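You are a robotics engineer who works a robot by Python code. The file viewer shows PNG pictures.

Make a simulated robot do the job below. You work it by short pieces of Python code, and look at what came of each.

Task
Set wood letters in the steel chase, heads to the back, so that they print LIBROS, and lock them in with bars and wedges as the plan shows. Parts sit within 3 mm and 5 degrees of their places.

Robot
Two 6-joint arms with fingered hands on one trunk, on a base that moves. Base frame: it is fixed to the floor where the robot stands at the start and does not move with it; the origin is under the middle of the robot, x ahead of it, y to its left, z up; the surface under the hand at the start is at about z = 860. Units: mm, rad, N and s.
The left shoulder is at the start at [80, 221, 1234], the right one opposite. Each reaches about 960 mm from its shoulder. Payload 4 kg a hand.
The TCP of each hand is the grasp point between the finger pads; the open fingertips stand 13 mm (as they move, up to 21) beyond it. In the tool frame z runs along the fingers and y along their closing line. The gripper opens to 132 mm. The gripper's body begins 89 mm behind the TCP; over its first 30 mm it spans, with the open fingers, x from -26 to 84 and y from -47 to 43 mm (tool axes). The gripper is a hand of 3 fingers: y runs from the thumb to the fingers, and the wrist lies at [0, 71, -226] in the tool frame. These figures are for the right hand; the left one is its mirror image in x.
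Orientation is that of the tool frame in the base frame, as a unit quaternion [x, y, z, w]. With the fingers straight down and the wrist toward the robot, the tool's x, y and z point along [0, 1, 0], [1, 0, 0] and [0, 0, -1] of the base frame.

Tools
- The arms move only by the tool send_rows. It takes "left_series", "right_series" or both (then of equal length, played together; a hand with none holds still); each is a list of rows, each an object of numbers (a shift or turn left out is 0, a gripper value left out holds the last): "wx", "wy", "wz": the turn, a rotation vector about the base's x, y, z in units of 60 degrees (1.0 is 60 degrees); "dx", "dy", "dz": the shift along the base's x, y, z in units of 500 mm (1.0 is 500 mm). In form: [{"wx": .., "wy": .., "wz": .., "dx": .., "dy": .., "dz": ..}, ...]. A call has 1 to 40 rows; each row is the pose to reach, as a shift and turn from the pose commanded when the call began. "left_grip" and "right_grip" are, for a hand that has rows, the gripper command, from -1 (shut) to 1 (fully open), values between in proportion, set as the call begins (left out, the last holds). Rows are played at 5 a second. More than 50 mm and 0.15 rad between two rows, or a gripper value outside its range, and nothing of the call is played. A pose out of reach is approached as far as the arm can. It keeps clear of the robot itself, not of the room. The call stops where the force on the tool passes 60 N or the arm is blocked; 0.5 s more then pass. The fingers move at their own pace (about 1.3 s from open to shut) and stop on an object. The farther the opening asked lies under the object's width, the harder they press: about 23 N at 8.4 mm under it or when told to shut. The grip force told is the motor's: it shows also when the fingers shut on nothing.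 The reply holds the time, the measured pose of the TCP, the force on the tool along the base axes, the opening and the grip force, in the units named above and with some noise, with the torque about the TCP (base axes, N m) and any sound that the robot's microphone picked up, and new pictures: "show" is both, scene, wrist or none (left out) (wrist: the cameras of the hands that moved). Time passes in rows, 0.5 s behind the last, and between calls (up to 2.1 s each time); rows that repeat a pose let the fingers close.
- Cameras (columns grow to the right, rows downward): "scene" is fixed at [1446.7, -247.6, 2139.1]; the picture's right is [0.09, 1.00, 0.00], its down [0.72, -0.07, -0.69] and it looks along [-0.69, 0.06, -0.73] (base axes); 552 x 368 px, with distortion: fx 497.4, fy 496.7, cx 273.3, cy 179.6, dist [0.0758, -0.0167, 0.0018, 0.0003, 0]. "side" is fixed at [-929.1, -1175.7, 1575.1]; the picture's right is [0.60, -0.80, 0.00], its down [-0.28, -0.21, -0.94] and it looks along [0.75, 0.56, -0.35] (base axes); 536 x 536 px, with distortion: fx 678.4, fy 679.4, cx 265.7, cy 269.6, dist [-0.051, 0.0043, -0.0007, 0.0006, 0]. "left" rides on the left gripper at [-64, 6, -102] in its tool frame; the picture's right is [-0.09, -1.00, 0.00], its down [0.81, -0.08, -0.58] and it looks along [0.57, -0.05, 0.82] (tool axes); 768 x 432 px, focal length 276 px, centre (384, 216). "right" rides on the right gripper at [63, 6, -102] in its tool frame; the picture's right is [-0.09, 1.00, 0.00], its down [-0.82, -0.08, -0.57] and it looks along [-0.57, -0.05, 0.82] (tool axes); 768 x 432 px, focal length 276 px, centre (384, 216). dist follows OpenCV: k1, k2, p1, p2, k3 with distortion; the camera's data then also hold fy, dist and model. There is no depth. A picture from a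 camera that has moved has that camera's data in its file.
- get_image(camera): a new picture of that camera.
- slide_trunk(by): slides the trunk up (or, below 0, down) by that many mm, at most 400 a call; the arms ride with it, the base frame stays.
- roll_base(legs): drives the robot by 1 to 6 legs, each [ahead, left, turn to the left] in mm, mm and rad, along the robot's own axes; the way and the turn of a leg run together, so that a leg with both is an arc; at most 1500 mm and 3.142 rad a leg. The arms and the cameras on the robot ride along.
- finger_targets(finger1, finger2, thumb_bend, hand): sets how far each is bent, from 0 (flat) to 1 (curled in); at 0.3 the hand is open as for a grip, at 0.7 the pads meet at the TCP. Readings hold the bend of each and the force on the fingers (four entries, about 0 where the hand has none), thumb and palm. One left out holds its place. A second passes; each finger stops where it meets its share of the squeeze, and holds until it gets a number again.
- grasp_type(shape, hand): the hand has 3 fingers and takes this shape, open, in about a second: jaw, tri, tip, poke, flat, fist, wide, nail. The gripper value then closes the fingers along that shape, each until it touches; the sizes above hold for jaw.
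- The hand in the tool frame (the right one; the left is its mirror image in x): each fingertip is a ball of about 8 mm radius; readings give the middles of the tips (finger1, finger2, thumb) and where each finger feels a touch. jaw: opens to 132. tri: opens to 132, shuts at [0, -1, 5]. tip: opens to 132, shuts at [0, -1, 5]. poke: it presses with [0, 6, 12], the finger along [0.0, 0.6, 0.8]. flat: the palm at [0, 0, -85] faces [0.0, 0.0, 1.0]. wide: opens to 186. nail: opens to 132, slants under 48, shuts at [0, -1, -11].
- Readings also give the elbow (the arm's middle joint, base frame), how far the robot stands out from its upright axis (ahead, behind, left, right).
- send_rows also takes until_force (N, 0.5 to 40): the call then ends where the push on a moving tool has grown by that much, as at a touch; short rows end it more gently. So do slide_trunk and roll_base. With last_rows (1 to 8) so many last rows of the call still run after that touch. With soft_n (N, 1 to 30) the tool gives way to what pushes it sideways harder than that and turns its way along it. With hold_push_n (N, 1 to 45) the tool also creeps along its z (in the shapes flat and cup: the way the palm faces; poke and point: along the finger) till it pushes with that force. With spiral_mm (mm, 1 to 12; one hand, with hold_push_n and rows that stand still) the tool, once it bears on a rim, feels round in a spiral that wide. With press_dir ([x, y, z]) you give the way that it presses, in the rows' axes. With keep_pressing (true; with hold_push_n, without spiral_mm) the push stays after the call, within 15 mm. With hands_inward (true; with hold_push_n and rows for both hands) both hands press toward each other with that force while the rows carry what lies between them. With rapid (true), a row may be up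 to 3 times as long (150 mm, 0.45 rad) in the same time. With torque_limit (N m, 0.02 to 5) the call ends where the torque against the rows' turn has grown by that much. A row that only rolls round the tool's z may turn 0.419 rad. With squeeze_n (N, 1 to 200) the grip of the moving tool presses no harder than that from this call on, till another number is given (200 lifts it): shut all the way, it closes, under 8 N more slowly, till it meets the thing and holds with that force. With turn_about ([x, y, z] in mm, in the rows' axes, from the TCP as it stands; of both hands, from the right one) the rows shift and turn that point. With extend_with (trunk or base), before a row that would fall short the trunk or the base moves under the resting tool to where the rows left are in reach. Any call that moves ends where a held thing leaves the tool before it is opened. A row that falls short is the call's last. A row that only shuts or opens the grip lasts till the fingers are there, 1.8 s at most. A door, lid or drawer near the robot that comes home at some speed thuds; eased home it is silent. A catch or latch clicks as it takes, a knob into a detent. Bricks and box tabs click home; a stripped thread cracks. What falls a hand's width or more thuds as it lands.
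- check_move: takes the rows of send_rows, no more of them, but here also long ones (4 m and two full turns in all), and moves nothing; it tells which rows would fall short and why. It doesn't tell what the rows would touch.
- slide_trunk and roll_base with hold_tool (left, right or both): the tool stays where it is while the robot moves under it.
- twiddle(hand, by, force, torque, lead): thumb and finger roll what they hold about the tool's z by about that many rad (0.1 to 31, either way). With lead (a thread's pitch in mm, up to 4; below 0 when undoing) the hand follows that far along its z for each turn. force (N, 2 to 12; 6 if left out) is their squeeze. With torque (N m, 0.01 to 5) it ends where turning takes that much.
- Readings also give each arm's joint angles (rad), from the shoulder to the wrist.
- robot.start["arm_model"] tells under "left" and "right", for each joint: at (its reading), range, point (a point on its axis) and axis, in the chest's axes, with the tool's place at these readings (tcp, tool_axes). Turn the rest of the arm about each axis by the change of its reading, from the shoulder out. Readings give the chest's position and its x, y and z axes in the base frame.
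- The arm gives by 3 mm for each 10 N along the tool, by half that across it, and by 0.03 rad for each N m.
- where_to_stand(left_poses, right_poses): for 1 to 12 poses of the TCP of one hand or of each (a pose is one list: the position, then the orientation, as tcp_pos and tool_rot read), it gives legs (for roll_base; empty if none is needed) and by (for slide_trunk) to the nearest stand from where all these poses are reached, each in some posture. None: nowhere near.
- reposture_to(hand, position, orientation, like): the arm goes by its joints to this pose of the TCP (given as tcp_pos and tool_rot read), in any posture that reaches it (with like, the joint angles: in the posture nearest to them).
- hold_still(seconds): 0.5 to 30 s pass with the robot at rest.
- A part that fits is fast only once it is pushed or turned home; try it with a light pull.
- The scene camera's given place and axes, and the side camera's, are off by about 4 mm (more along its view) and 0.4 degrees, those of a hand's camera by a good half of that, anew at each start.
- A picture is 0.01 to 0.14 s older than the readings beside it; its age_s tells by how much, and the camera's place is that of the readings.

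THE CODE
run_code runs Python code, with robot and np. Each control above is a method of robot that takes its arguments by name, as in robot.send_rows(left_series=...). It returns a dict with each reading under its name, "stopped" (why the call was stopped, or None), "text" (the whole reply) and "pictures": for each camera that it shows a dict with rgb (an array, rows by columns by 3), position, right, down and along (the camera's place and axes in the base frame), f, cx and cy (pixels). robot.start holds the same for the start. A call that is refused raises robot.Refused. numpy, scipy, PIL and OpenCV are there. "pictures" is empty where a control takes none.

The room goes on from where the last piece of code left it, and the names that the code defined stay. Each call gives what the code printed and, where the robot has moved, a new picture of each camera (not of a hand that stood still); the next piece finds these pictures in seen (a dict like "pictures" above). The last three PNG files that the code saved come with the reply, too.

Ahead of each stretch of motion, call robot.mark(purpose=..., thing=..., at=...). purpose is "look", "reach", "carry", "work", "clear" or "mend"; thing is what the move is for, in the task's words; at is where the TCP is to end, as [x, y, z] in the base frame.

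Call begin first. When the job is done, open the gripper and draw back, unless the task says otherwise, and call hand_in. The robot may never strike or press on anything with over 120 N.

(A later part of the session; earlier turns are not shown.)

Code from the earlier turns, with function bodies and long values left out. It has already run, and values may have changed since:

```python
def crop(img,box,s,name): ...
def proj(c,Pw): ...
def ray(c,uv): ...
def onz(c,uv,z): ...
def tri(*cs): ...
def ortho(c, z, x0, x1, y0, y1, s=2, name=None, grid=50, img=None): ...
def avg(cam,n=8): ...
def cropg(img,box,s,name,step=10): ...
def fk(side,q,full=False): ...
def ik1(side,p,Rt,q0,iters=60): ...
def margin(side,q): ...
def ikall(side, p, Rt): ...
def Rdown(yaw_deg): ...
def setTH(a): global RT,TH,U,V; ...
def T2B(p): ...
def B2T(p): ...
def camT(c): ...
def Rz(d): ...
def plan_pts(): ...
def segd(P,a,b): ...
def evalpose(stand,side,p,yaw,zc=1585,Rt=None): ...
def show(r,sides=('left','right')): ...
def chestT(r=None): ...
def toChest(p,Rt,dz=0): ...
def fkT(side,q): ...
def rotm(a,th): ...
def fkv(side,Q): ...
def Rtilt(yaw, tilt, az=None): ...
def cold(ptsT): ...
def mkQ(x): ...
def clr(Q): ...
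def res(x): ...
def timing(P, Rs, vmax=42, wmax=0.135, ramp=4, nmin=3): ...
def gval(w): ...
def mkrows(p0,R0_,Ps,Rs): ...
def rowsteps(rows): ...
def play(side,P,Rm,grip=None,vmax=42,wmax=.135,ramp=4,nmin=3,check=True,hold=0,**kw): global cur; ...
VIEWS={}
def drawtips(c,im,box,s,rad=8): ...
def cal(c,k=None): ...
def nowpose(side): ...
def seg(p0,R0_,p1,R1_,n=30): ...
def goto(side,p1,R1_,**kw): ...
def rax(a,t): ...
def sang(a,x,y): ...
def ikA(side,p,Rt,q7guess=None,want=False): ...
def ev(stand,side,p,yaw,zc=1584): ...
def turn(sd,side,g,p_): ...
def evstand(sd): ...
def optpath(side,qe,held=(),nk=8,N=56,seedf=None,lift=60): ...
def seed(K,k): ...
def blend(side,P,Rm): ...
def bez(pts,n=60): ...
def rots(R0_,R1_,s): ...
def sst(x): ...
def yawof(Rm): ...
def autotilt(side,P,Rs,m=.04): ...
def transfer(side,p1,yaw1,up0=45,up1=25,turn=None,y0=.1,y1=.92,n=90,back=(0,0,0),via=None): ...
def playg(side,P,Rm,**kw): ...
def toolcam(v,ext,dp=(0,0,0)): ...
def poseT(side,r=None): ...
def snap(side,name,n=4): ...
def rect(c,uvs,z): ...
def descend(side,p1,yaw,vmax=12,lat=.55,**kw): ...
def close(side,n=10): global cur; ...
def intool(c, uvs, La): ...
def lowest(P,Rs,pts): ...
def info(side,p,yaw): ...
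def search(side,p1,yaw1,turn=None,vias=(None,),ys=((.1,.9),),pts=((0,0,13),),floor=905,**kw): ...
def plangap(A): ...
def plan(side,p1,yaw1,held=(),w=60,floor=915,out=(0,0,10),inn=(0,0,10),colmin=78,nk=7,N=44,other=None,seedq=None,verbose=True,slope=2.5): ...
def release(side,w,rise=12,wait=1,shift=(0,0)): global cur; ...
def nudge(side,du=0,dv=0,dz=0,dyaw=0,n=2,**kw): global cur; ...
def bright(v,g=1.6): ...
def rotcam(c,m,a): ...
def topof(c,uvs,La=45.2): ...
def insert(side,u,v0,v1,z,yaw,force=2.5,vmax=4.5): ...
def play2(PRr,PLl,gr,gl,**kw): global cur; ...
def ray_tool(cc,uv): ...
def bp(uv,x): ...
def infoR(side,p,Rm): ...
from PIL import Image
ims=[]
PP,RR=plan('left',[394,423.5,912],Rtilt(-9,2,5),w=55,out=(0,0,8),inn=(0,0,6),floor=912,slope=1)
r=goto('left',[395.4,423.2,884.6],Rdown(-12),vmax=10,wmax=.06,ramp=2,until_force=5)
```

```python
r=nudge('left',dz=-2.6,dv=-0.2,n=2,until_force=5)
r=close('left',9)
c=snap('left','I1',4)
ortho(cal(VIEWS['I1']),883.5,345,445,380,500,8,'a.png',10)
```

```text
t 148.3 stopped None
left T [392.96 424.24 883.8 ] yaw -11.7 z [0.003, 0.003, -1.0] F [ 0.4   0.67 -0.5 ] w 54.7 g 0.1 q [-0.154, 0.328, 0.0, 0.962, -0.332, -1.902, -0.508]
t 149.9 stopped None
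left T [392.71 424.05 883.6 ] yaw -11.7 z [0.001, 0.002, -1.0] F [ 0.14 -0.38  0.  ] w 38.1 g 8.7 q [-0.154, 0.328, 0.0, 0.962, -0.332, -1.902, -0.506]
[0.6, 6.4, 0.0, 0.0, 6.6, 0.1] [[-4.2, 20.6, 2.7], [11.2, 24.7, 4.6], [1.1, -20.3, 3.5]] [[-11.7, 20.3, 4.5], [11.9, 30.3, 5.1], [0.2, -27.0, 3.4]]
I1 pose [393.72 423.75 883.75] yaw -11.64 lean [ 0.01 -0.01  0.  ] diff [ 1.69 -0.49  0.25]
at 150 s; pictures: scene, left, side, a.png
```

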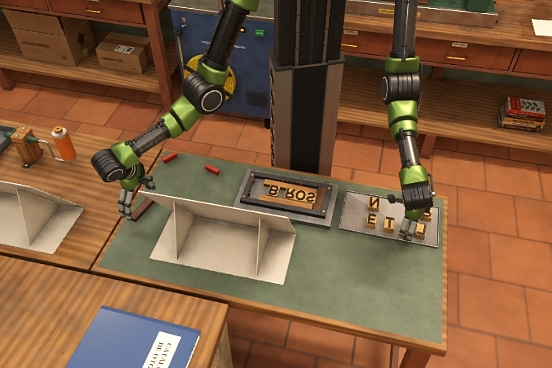

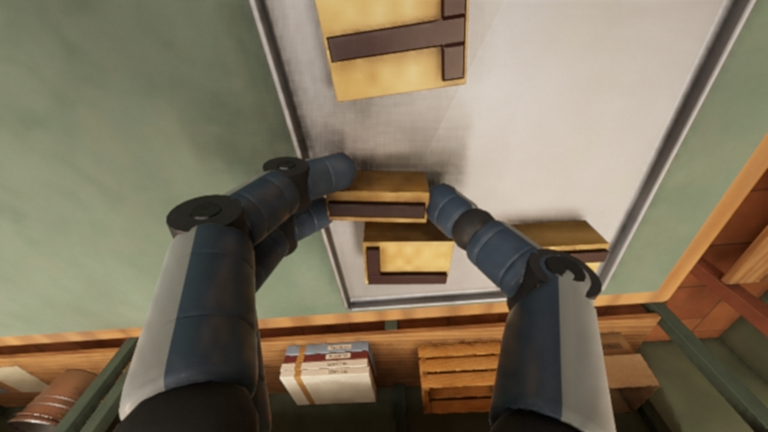

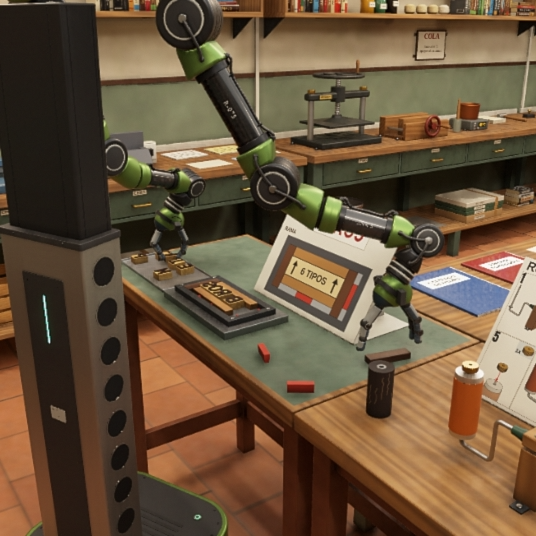

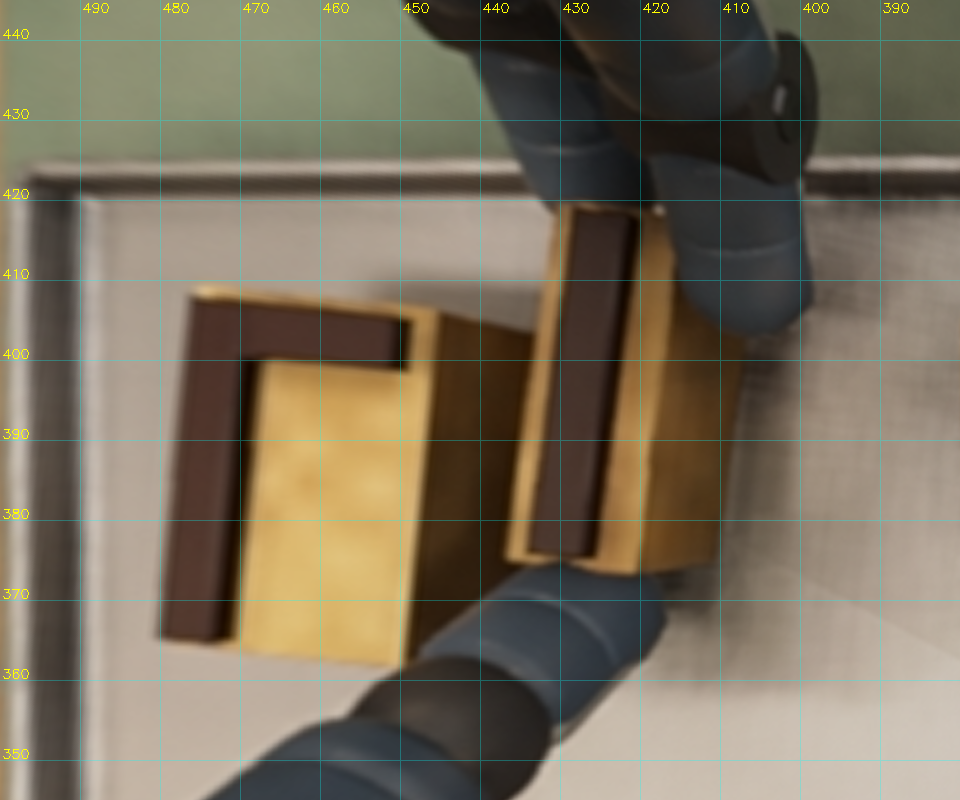

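```python
robot.mark(purpose="carry", thing="wood letter I", at=T2B([353.5,-28,914]).tolist())
p,Rm=poseT('left')
r=goto('left',[p[0]+0.5,p[1]-0.5,910],Rtilt(-11.7,1.5,5),vmax=12,wmax=.06,ramp=2)
print(r.get('finger_forces'),[k for k in r.keys()])
c=snap('left','I2',4)
a=VIEWS['I1']['rgb'][130:270,290:490]; b=VIEWS['I2']['rgb'][130:270,290:490]
Image.fromarray(np.vstack([a,b]).astype(np.uint8)).resize((800,1120),Image.LANCZOS).save('a.png')
print(c['tips'])
```

```text
4 rows t 151.3 stopped None
left T [394.33 422.19 908.5 ] yaw -11.7 z [0.024, 0.0, -1.0] F [-0.44  0.05 -0.3 ] w 38.2 g 9.1 q [-0.15, 0.279, 0.0, 1.115, -0.339, -1.983, -0.545]
None ['stopped', 'text', 'time', 'left_tcp_pos', 'left_tool_rot', 'left_wrist_force', 'left_wrist_torque', 'left_gripper_width', 'left_grip_force', 'left_shape', 'left_bend', 'left_finger forces', 'left_fingertips', 'left_touch', 'left_joint angles', 'left_elbow', 'right_tcp_pos', 'right_tool_rot', 'right_wrist_force', 'right_wrist_torque', 'right_gripper_width', 'right_grip_force', 'right_shape', 'right_bend', 'right_finger forces', 'right_fingertips', 'right_joint angles', 'right_elbow', "left joints allow a turn about the tool's z of", 'trunk travel left (down, up)', 'robot x, y, heading', 'stands out', 'chest position', 'chest axes', 'pictures']
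I2 pose [394.09 423.09 908.96] yaw -11.76 lean [-0.05 -1.26  0.  ] diff [-0.4   1.51  0.77]
[[-11.8  21.4   3.5]
 [ 11.9  30.3   5.1]
 [  0.2 -27.    3.4]]
at 151 s; pictures: scene, left, side, a.png
```

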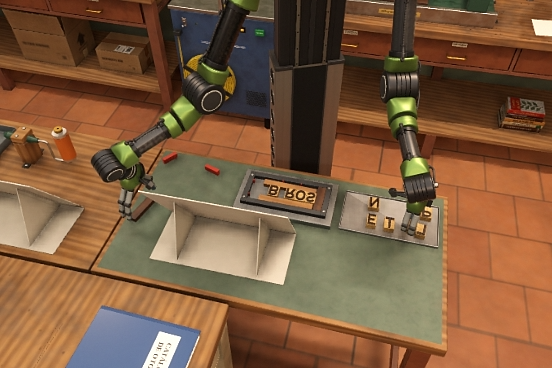

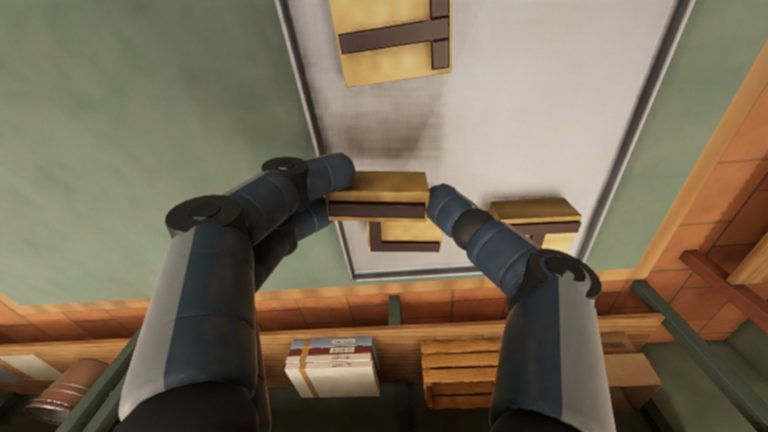

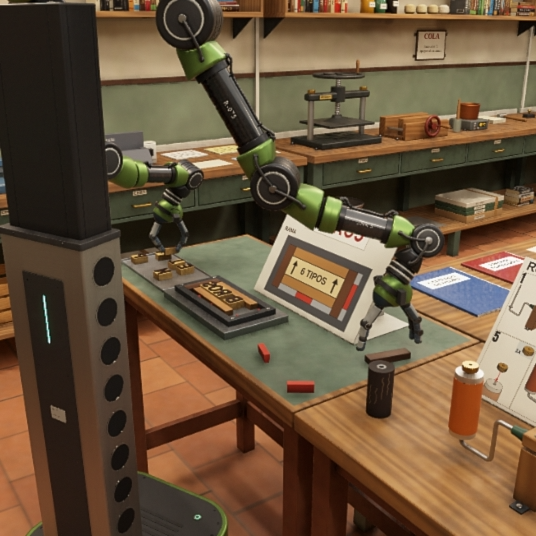

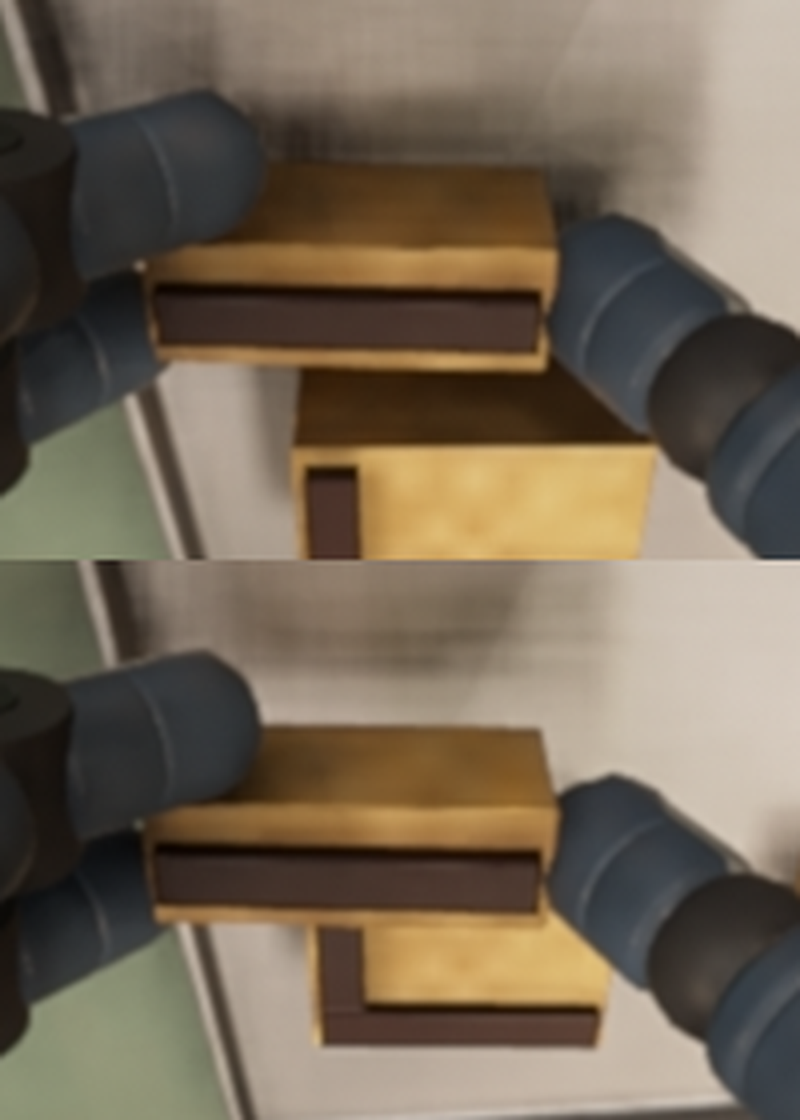

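```python
HI=[(12,25,20.5),(-4,25,20.5),(9,-21,20.5),(-7,-21,20.5)]
PP,RR=plan('left',[351.0,-59.4,926],Rdown(-4),held=HI,w=45,out=(0,0,3),inn=(0,0,5),floor=911,slope=1)
print(np.round(PP[::10],0))
# a direct path for comparison
p0,R0=poseT('left'); p1=np.array([351.0,-59.4,926])
Pd=bez([p0,p0+[0,-25,28],[372,260,938],[353,20,940],p1+[0,8,16],p1],80)
print(np.round(Pd[::8],0))
s=np.r_[0,np.cumsum(np.linalg.norm(np.diff(Pd,axis=0),axis=1))]; s/=s[-1]
Rd=rots(R0,Rdown(-4),s)
out=autotilt('left',Pd,Rd); print(type(out), np.shape(out) if not isinstance(out,tuple) else [np.shape(o) for o in out])
```

```text
rows 18 len 575 rot 42 margins [0.74 1.41 0.36 2.45 0.03 2.35] col 224 plan 34 under floor 0.9 lean 8 top 937
[[394.0, 423.0, 909.0], [413.0, 416.0, 933.0], [457.0, 371.0, 934.0], [488.0, 290.0, 932.0], [484.0, 206.0, 934.0], [455.0, 126.0, 935.0], [427.0, 48.0, 934.0], [395.0, -17.0, 933.0], [351.0, -59.0, 926.0]]
[[394. 423. 909.]
 [404. 421. 925.]
 [419. 412. 935.]
 [443. 389. 936.]
 [469. 350. 933.]
 [485. 304. 932.]
 [490. 258. 933.]
 [485. 211. 934.]
 [470. 163. 934.]
 [451. 117. 935.]
 [435.  73. 935.]
 [422.  32. 934.]
 [404.  -4. 934.]
 [380. -34. 932.]
 [351. -59. 931.]]
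[[394. 423. 909.]
 [392. 399. 921.]
 [387. 354. 928.]
 [380. 293. 933.]
 [373. 222. 936.]
 [366. 148. 938.]
 [360.  79. 938.]
 [355.  20. 938.]
 [353. -24. 936.]
 [351. -50. 932.]]
lean up to 17, at end 0
<class 'numpy.ndarray'> (80, 3, 3)
at 151 s; pictures: none, as the robot has not moved
```

```python
Rd2=out
low=np.array([min((p+Rm@np.array(h))[2] for h in HI) for p,Rm in zip(Pd,Rd2)])
lean=np.degrees(np.arccos(-Rd2[:,2,2]))
print(np.round(np.c_[Pd,low,lean][::6],0))
ok=play('left',Pd,Rd2,vmax=36,check='only')
```

```text
[[394. 423. 909. 888.   1.]
 [393. 407. 918. 895.   7.]
 [390. 379. 925. 900.  14.]
 [385. 340. 930. 904.  16.]
 [380. 293. 933. 907.  17.]
 [375. 241. 936. 910.  18.]
 [369. 185. 937. 911.  18.]
 [364. 130. 938. 912.  17.]
 [360.  79. 938. 912.  17.]
 [356.  33. 938. 912.  15.]
 [354.  -4. 937. 912.  13.]
 [352. -32. 935. 911.   9.]
 [351. -50. 932. 910.   3.]
 [351. -59. 927. 906.   0.]]
ok 18 (np.float64(35.31393007163591), np.float64(0.10197631191173566))
at 151 s; pictures: scene, side
```

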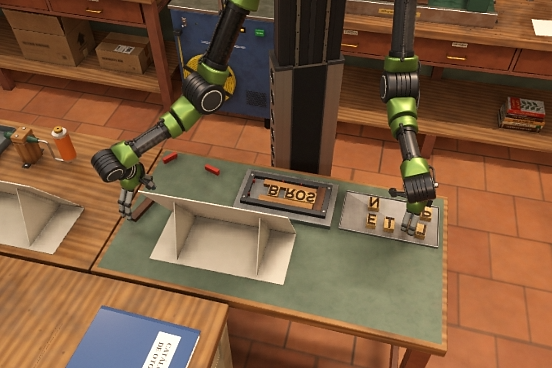

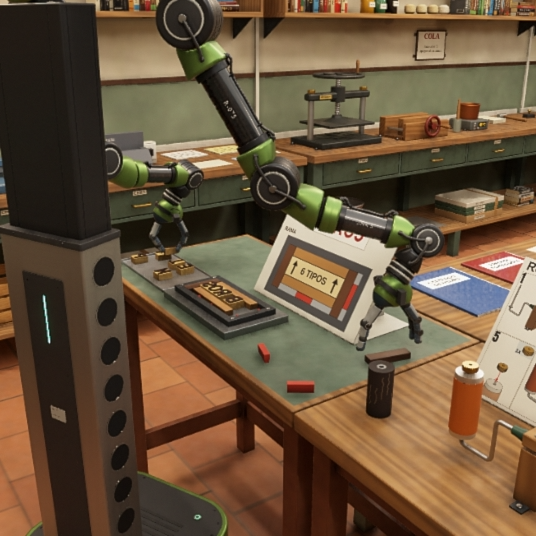

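```python
r=play('left',Pd,Rd2,vmax=36)
c=snap('left','I3',4)
cc=cal(VIEWS['I3'])
ztop=c['tcp'][2]-0.3; print(ztop, c['tips'])
ortho(cc,ztop,310,400,-110,10,8,'a.png',10)
ortho(cc,897,310,400,-110,10,8,'b.png',10)
a=VIEWS['I2']['rgb'][130:270,290:490]; b=VIEWS['I3']['rgb'][130:270,290:490]
Image.fromarray(np.vstack([a,b]).astype(np.uint8)).resize((800,1120),Image.LANCZOS).save('c.png')
```

```text
18 rows t 155.5 stopped None
left T [350.83 -59.45 927.3 ] yaw -4.2 z [0.001, 0.004, -1.0] F [-0.4  -0.36 -0.4 ] w 37.9 g 9.3 q [-1.133, 0.48, 0.0, 0.859, 0.396, -1.911, 0.634]
I3 pose [350.37 -59.33 927.17] yaw -4.23 lean [ 0.2  -0.01  0.  ] diff [-0.76  0.19 -0.22]
926.8685896554284 [[-11.9  20.5   4. ]
 [ 11.4  28.8   4.4]
 [  0.3 -26.8   4.7]]
at 156 s; pictures: scene, left, side, a.png, b.png, c.png
```

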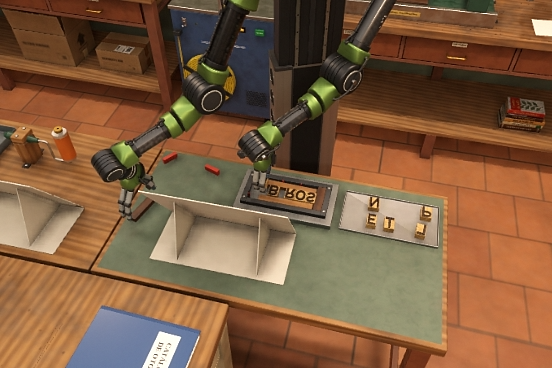

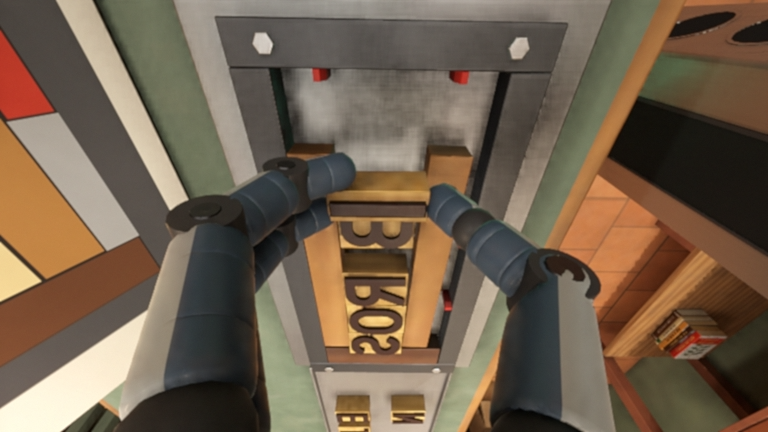

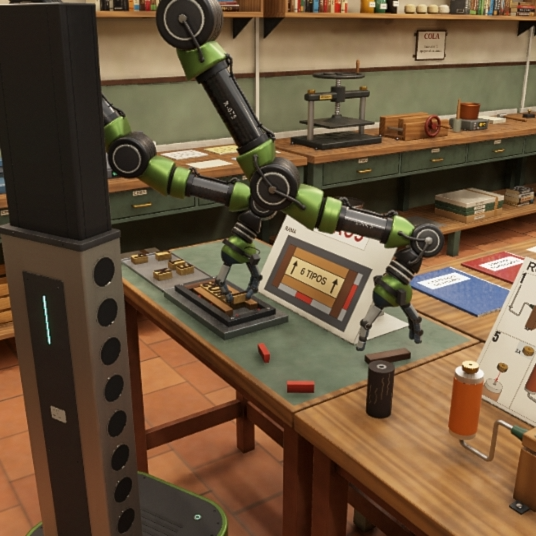

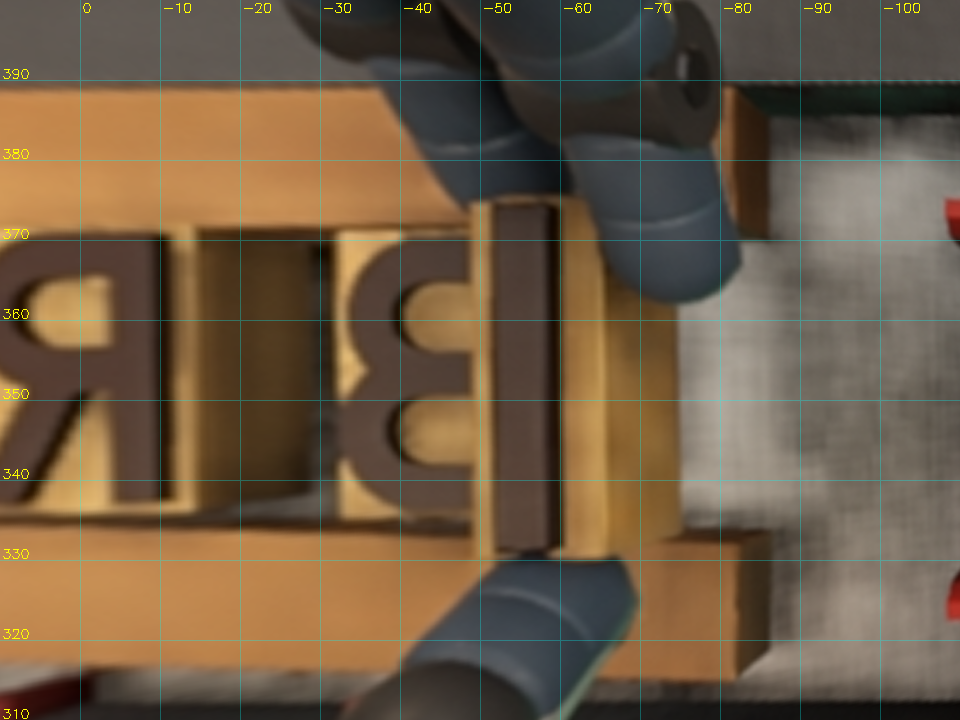

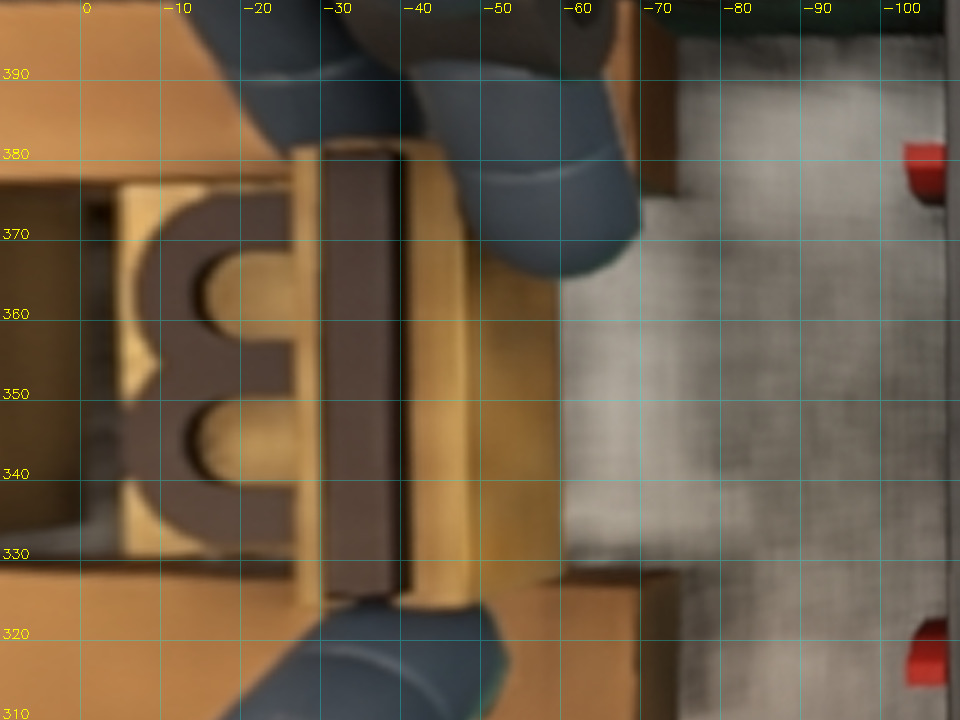

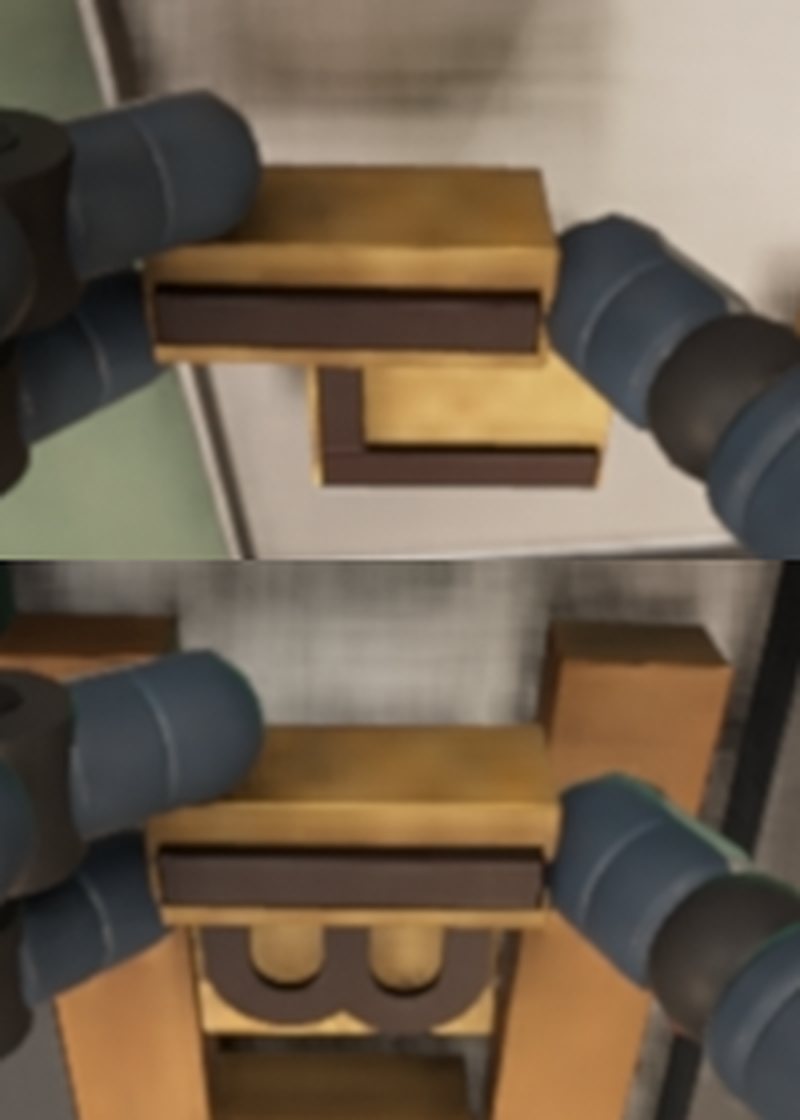

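```python
r=insert('left',351.3,-59.4,-31.1,913.2,-3.9,force=2.0)
c=snap('left','I4',4)
cc=cal(VIEWS['I4'])
ortho(cc,901.3,310,400,-90,30,8,'b.png',10)
a=VIEWS['I3']['rgb'][130:270,290:490]; b=VIEWS['I4']['rgb'][130:270,290:490]
Image.fromarray(np.vstack([a,b]).astype(np.uint8)).resize((800,1120),Image.LANCZOS).save('c.png')
```

```text
11 rows t 158.1 stopped None
left T [352.58 -32.36 912.  ] yaw -3.9 z [0.001, 0.004, -1.0] F [-0.8   0.46 -0.9 ] w 37.8 g 8.5 q [-1.087, 0.436, 0.0, 0.883, 0.374, -1.909, 0.59]
[0.3, 7.2, 0.1, 0.0, 7.0, 0.0] [[-4.5, 21.3, 2.8], [11.3, 24.2, 5.0], [0.5, -21.1, 4.3]]
I4 pose [352.66 -32.57 910.98] yaw -3.87 lean [0.16 0.04 0.  ] diff [ 0.15 -0.35 -1.69]
at 158 s; pictures: scene, left, side, b.png, c.png
```

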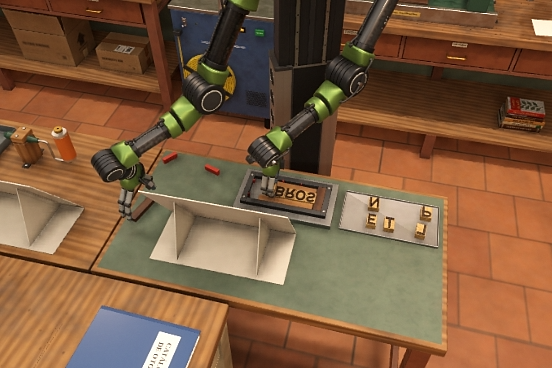

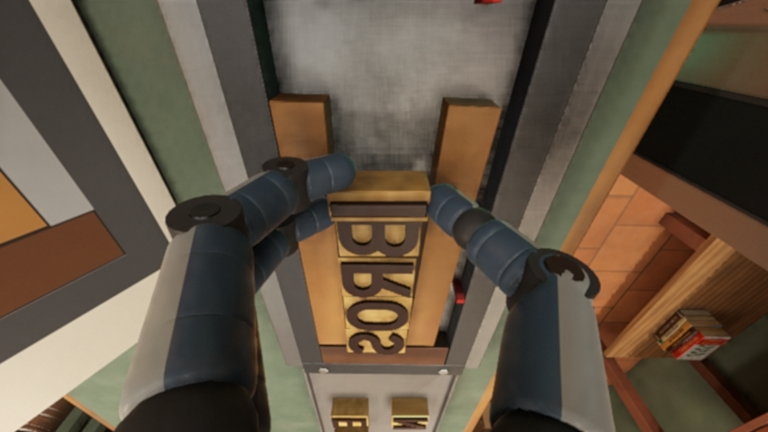

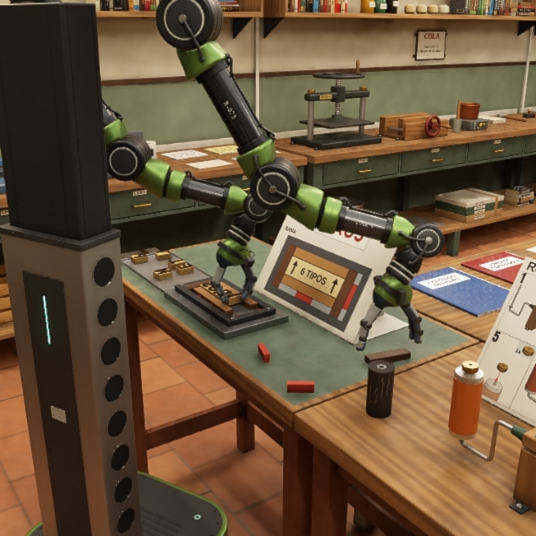

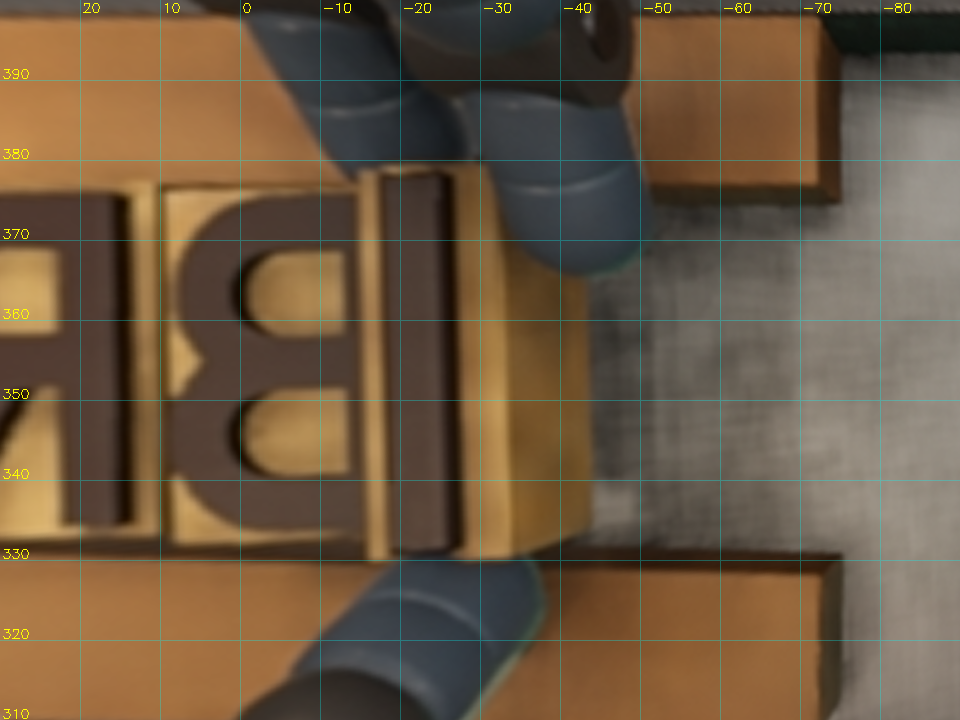

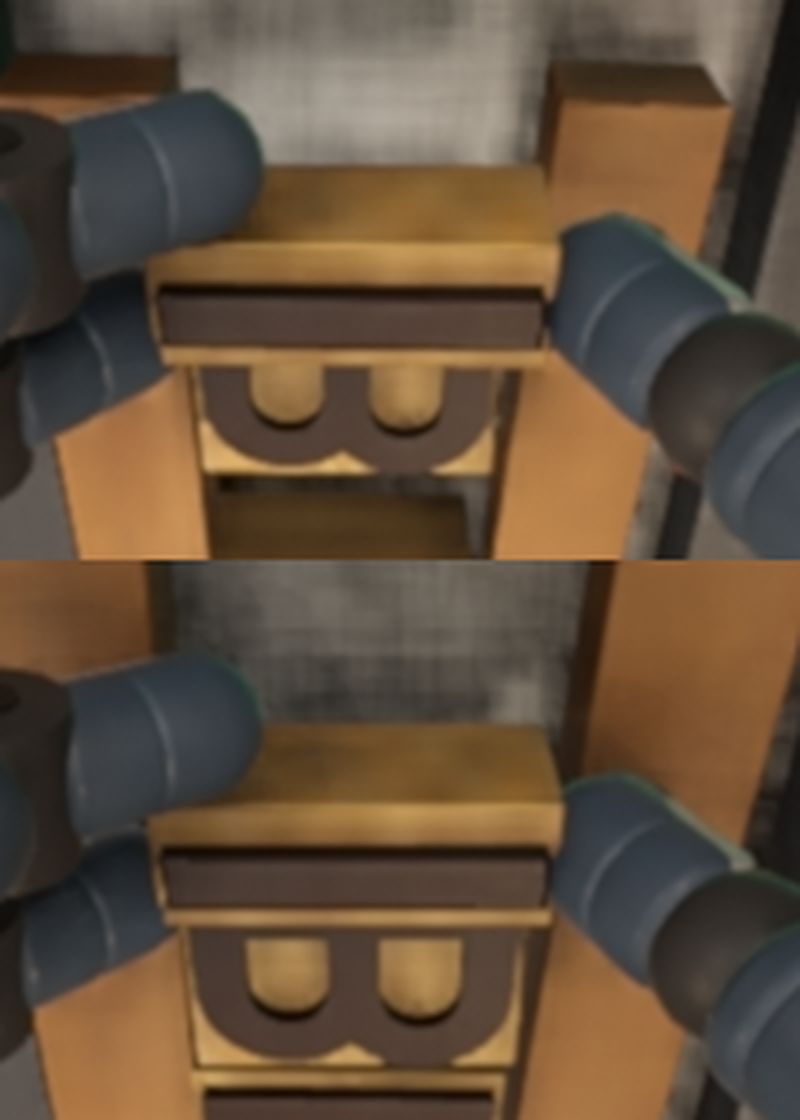

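```python
robot.mark(purpose="clear", thing="wood letter I", at=T2B([352.5,-32,926]).tolist())
r=release('left',55,rise=13)
c=snap('left','I5',4)
ortho(cal(VIEWS['I5']),901.3,310,400,-90,30,8,'b.png',10)
```

```text
t 160.2 stopped None
left T [352.48 -30.91 925.  ] yaw -3.9 z [0.002, 0.003, -1.0] F [0.27 0.73 0.2 ] w 55.1 g 0.1 q [-1.086, 0.417, 0.0, 0.955, 0.38, -1.957, 0.609]
I5 pose [352.66 -31.03 925.79] yaw -3.80 lean [ 0.19 -0.01  0.  ] diff [ 0.31 -0.21  1.31]
at 160 s; pictures: scene, left, side, b.png
```

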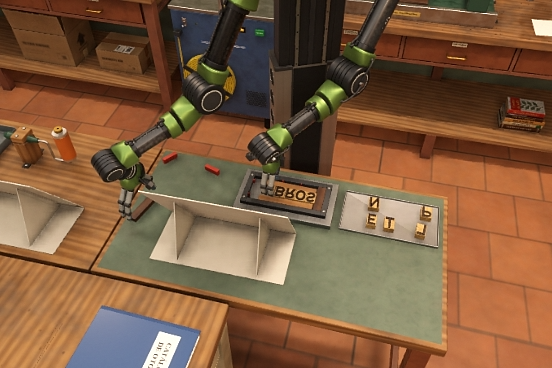

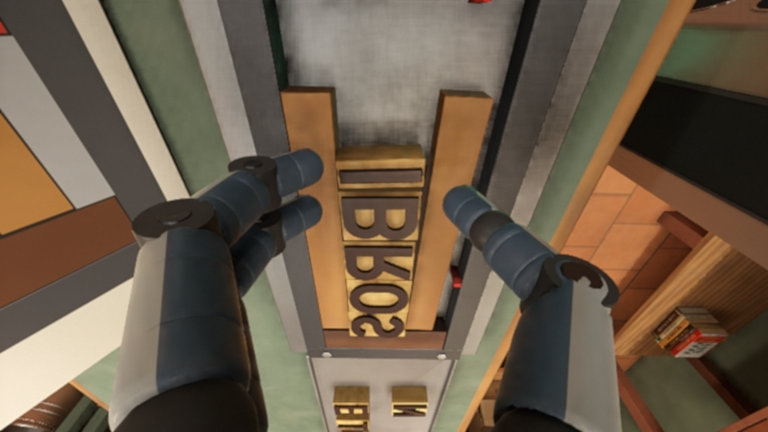

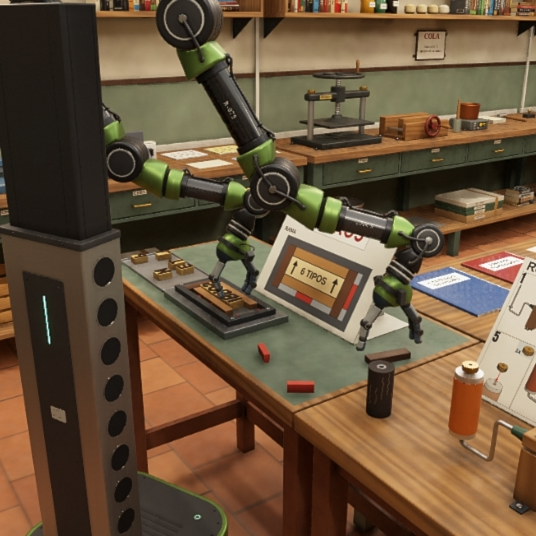

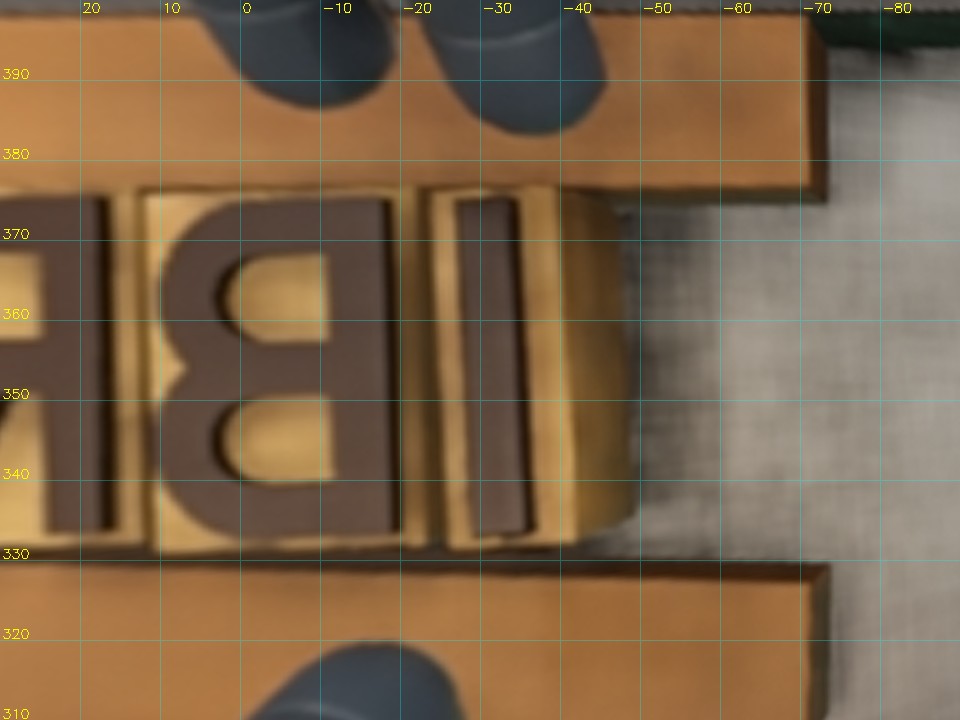

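```python
p0,R0=poseT('left'); p1=np.array([386.6,461.3,911.0])
Pd=bez([p0,p0+[0,25,10],[362,120,934],[380,380,930],p1+[0,-12,14],p1],80)
s=np.r_[0,np.cumsum(np.linalg.norm(np.diff(Pd,axis=0),axis=1))]; s/=s[-1]
Rd=rots(R0,Rtilt(-5.5,1,5),s)
Rd2=autotilt('left',Pd,Rd)
TIPS=[(12,36,5),(-12,36,5),(0,-37,4)]
low=np.array([min((p+Rm@np.array(h))[2]-8 for h in TIPS) for p,Rm in zip(Pd,Rd2)])
lean=np.degrees(np.arccos(-Rd2[:,2,2]))
print(np.round(np.c_[Pd,low,lean][::6],0))
ok=play('left',Pd,Rd2,vmax=38,check='only')
```

```text
lean up to 17, at end 1
[[353. -31. 926. 913.   0.]
 [353. -16. 929. 915.   4.]
 [355.  12. 931. 913.  11.]
 [357.  49. 932. 912.  14.]
 [360.  96. 932. 911.  16.]
 [364. 149. 932. 910.  17.]
 [368. 206. 931. 908.  17.]
 [372. 262. 930. 907.  17.]
 [376. 316. 928. 906.  17.]
 [380. 363. 926. 905.  16.]
 [382. 402. 924. 903.  14.]
 [385. 432. 920. 901.  12.]
 [386. 451. 917. 901.   6.]
 [387. 460. 912. 898.   2.]]
ok 18 (np.float64(36.06026599511223), np.float64(0.10075234052447442))
at 160 s; pictures: scene, side
```

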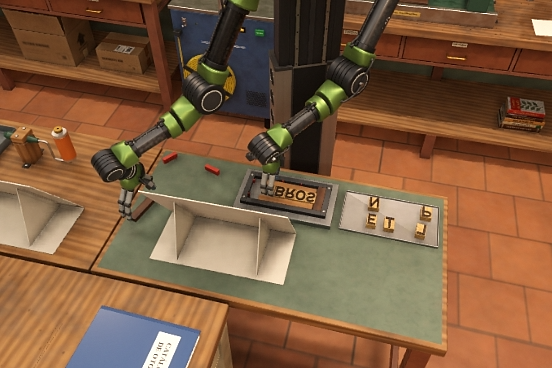

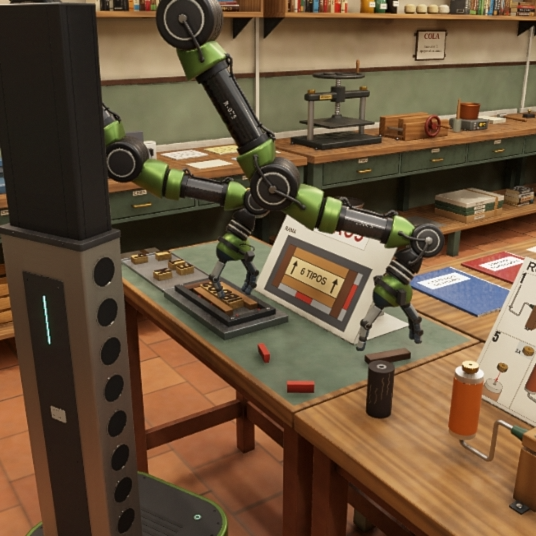

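```python
p1=np.array([386.6,461.6,906.0]); p2=np.array([386.6,461.6,884.2])
Pa=bez([p0,p0+[0,25,10],[362,120,934],[380,400,932],p1+[0,0,18],p1],80)
Pd=np.vstack([Pa,np.linspace(p1,p2,12)[1:]])
s=np.r_[0,np.cumsum(np.linalg.norm(np.diff(Pd,axis=0),axis=1))]; s=np.clip(s/s[79],0,1)
Rd2=autotilt('left',Pd,rots(R0,Rdown(-5.5),s))
low=np.array([min((p+Rm@np.array(h))[2]-8 for h in TIPS) for p,Rm in zip(Pd,Rd2)])
lean=np.degrees(np.arccos(np.clip(-Rd2[:,2,2],-1,1)))
print(np.round(np.c_[Pd,low,lean][60::3],1))
Ps,Rs=timing(Pd,Rd2,38,0.135,6,3); print(np.round(Ps[-7:],1))
```

```text
lean up to 17, at end 0
[[382.5 412.2 922.4 902.3  13.9]
 [383.7 427.4 920.5 901.1  12.8]
 [384.7 439.8 918.3 899.7  11.5]
 [385.5 449.2 915.9 898.2  10.1]
 [386.1 455.8 913.2 896.4   8.6]
 [386.4 459.8 910.3 894.4   7. ]
 [386.6 461.5 907.1 892.4   4.8]
 [386.6 461.6 902.  888.6   2.6]
 [386.6 461.6 896.1 883.5   0.9]
 [386.6 461.6 890.1 877.2   0.2]
 [386.6 461.6 884.2 871.2   0. ]]
[[379.9 378.3 925.4]
 [382.7 414.4 922.2]
 [385.3 446.8 916.6]
 [386.6 461.4 907.5]
 [386.6 461.6 897.2]
 [386.6 461.6 886.8]
 [386.6 461.6 884.2]]
at 160 s; pictures: none, as the robot has not moved
```

```python
robot.mark(purpose="reach", thing="wood letter L", at=T2B(p2).tolist())
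r=play('left',Pd,Rd2,vmax=36,ramp=6)
c=snap('left','L0',4)
ortho(cal(VIEWS['L0']),883.5,345,435,410,510,9,'a.png',10)
print(c['tips'])
```

```text
21 rows t 164.8 stopped None
left T [387.06 460.48 884.8 ] yaw -5.7 z [-0.001, -0.002, -1.0] F [ 0.61 -0.52 -0.1 ] w 55.0 g 0.0 q [-0.059, 0.361, 0.0, 0.909, -0.321, -1.89, -0.492]
L0 pose [386.58 460.06 884.25] yaw -5.64 lean [-0.15  0.1   0.  ] diff [-0.81 -0.7  -0.91]
[[-11.9  34.8   5.1]
 [ 11.7  36.4   6. ]
 [  0.  -36.8   4.2]]
at 165 s; pictures: scene, left, side, a.png
```

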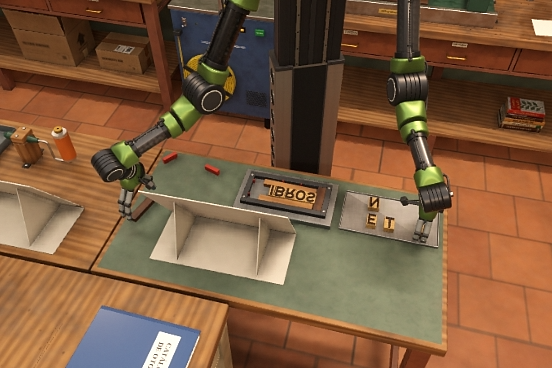

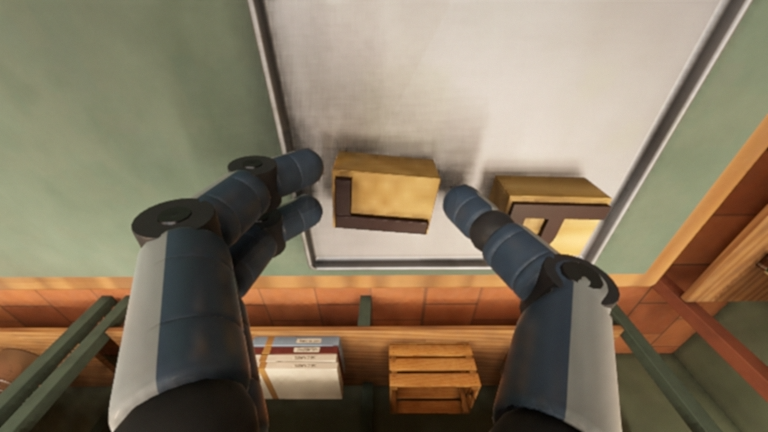

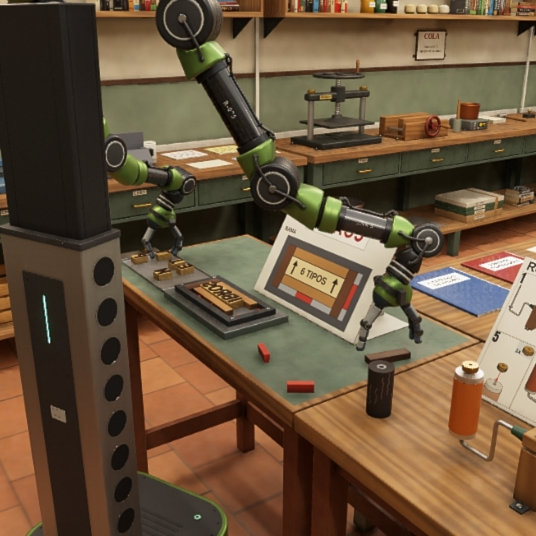

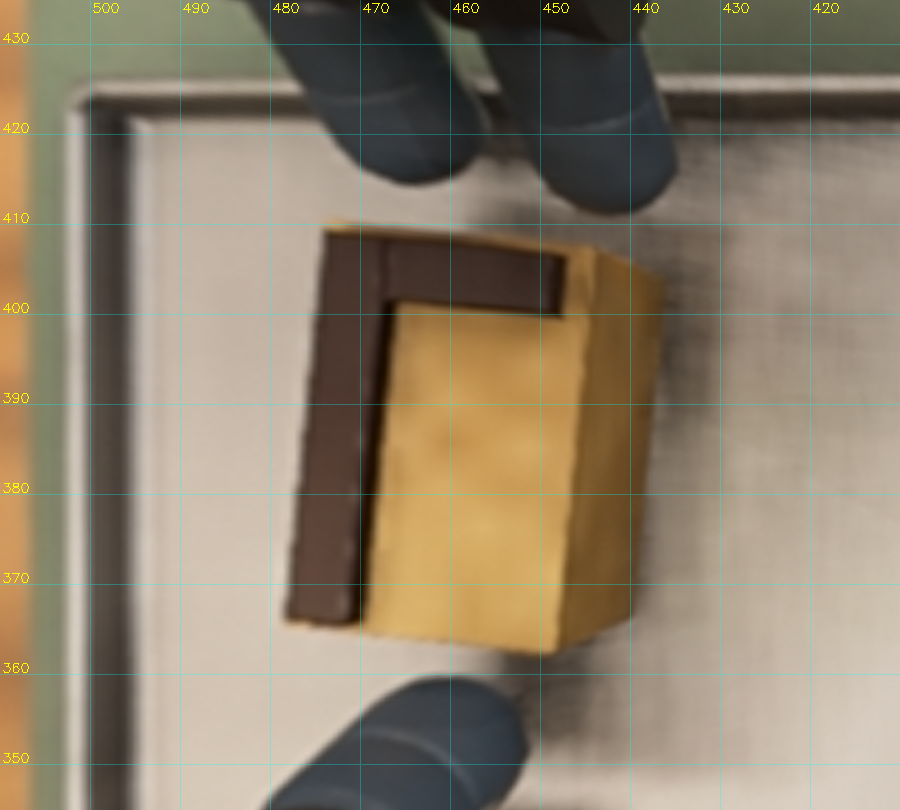

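```python
r=close('left',9)
c=snap('left','L1',3)
ortho(cal(VIEWS['L1']),883.5,345,435,410,510,9,'a.png',10)
HL=[(16,23,22),(-15,23,22),(16,-23,22),(-15,-23,22)]
PP,RR=plan('left',[353.3,-61.5,926],180.0,held=HL,w=45,out=(0,0,26),inn=(0,0,5),floor=911,slope=1)
```

```text
t 166.3 stopped None
left T [387.38 460.49 884.8 ] yaw -5.7 z [0.0, -0.003, -1.0] F [ 0.61 -0.21  0.7 ] w 41.4 g 8.5 q [-0.059, 0.361, 0.0, 0.911, -0.321, -1.89, -0.492]
[4.3, 4.8, 0.0, 0.0, 9.1, 0.1] [[-11.8, 23.5, 4.6], [11.9, 23.2, 5.2], [0.2, -21.6, 4.2]] [[-11.6, 29.5, 5.2], [11.3, 28.7, 4.8], [0.6, -28.0, 3.9]]
L1 pose [386.89 460.11 884.26] yaw -5.65 lean [-0.17  0.02  0.  ] diff [-0.82 -0.63 -0.9 ]
rows 27 len 572 rot 174 margins [0.54 1.18 0.98 2.18 0.03 0.91] col 158 plan 101 under floor 1.4 lean 2 top 946
[[387.0, 460.0, 884.0], [389.0, 457.0, 915.0], [392.0, 422.0, 944.0], [390.0, 346.0, 942.0], [388.0, 261.0, 939.0], [384.0, 178.0, 940.0], [376.0, 98.0, 942.0], [366.0, 13.0, 941.0], [353.0, -62.0, 926.0]]
at 166 s; pictures: scene, left, side, a.png
```

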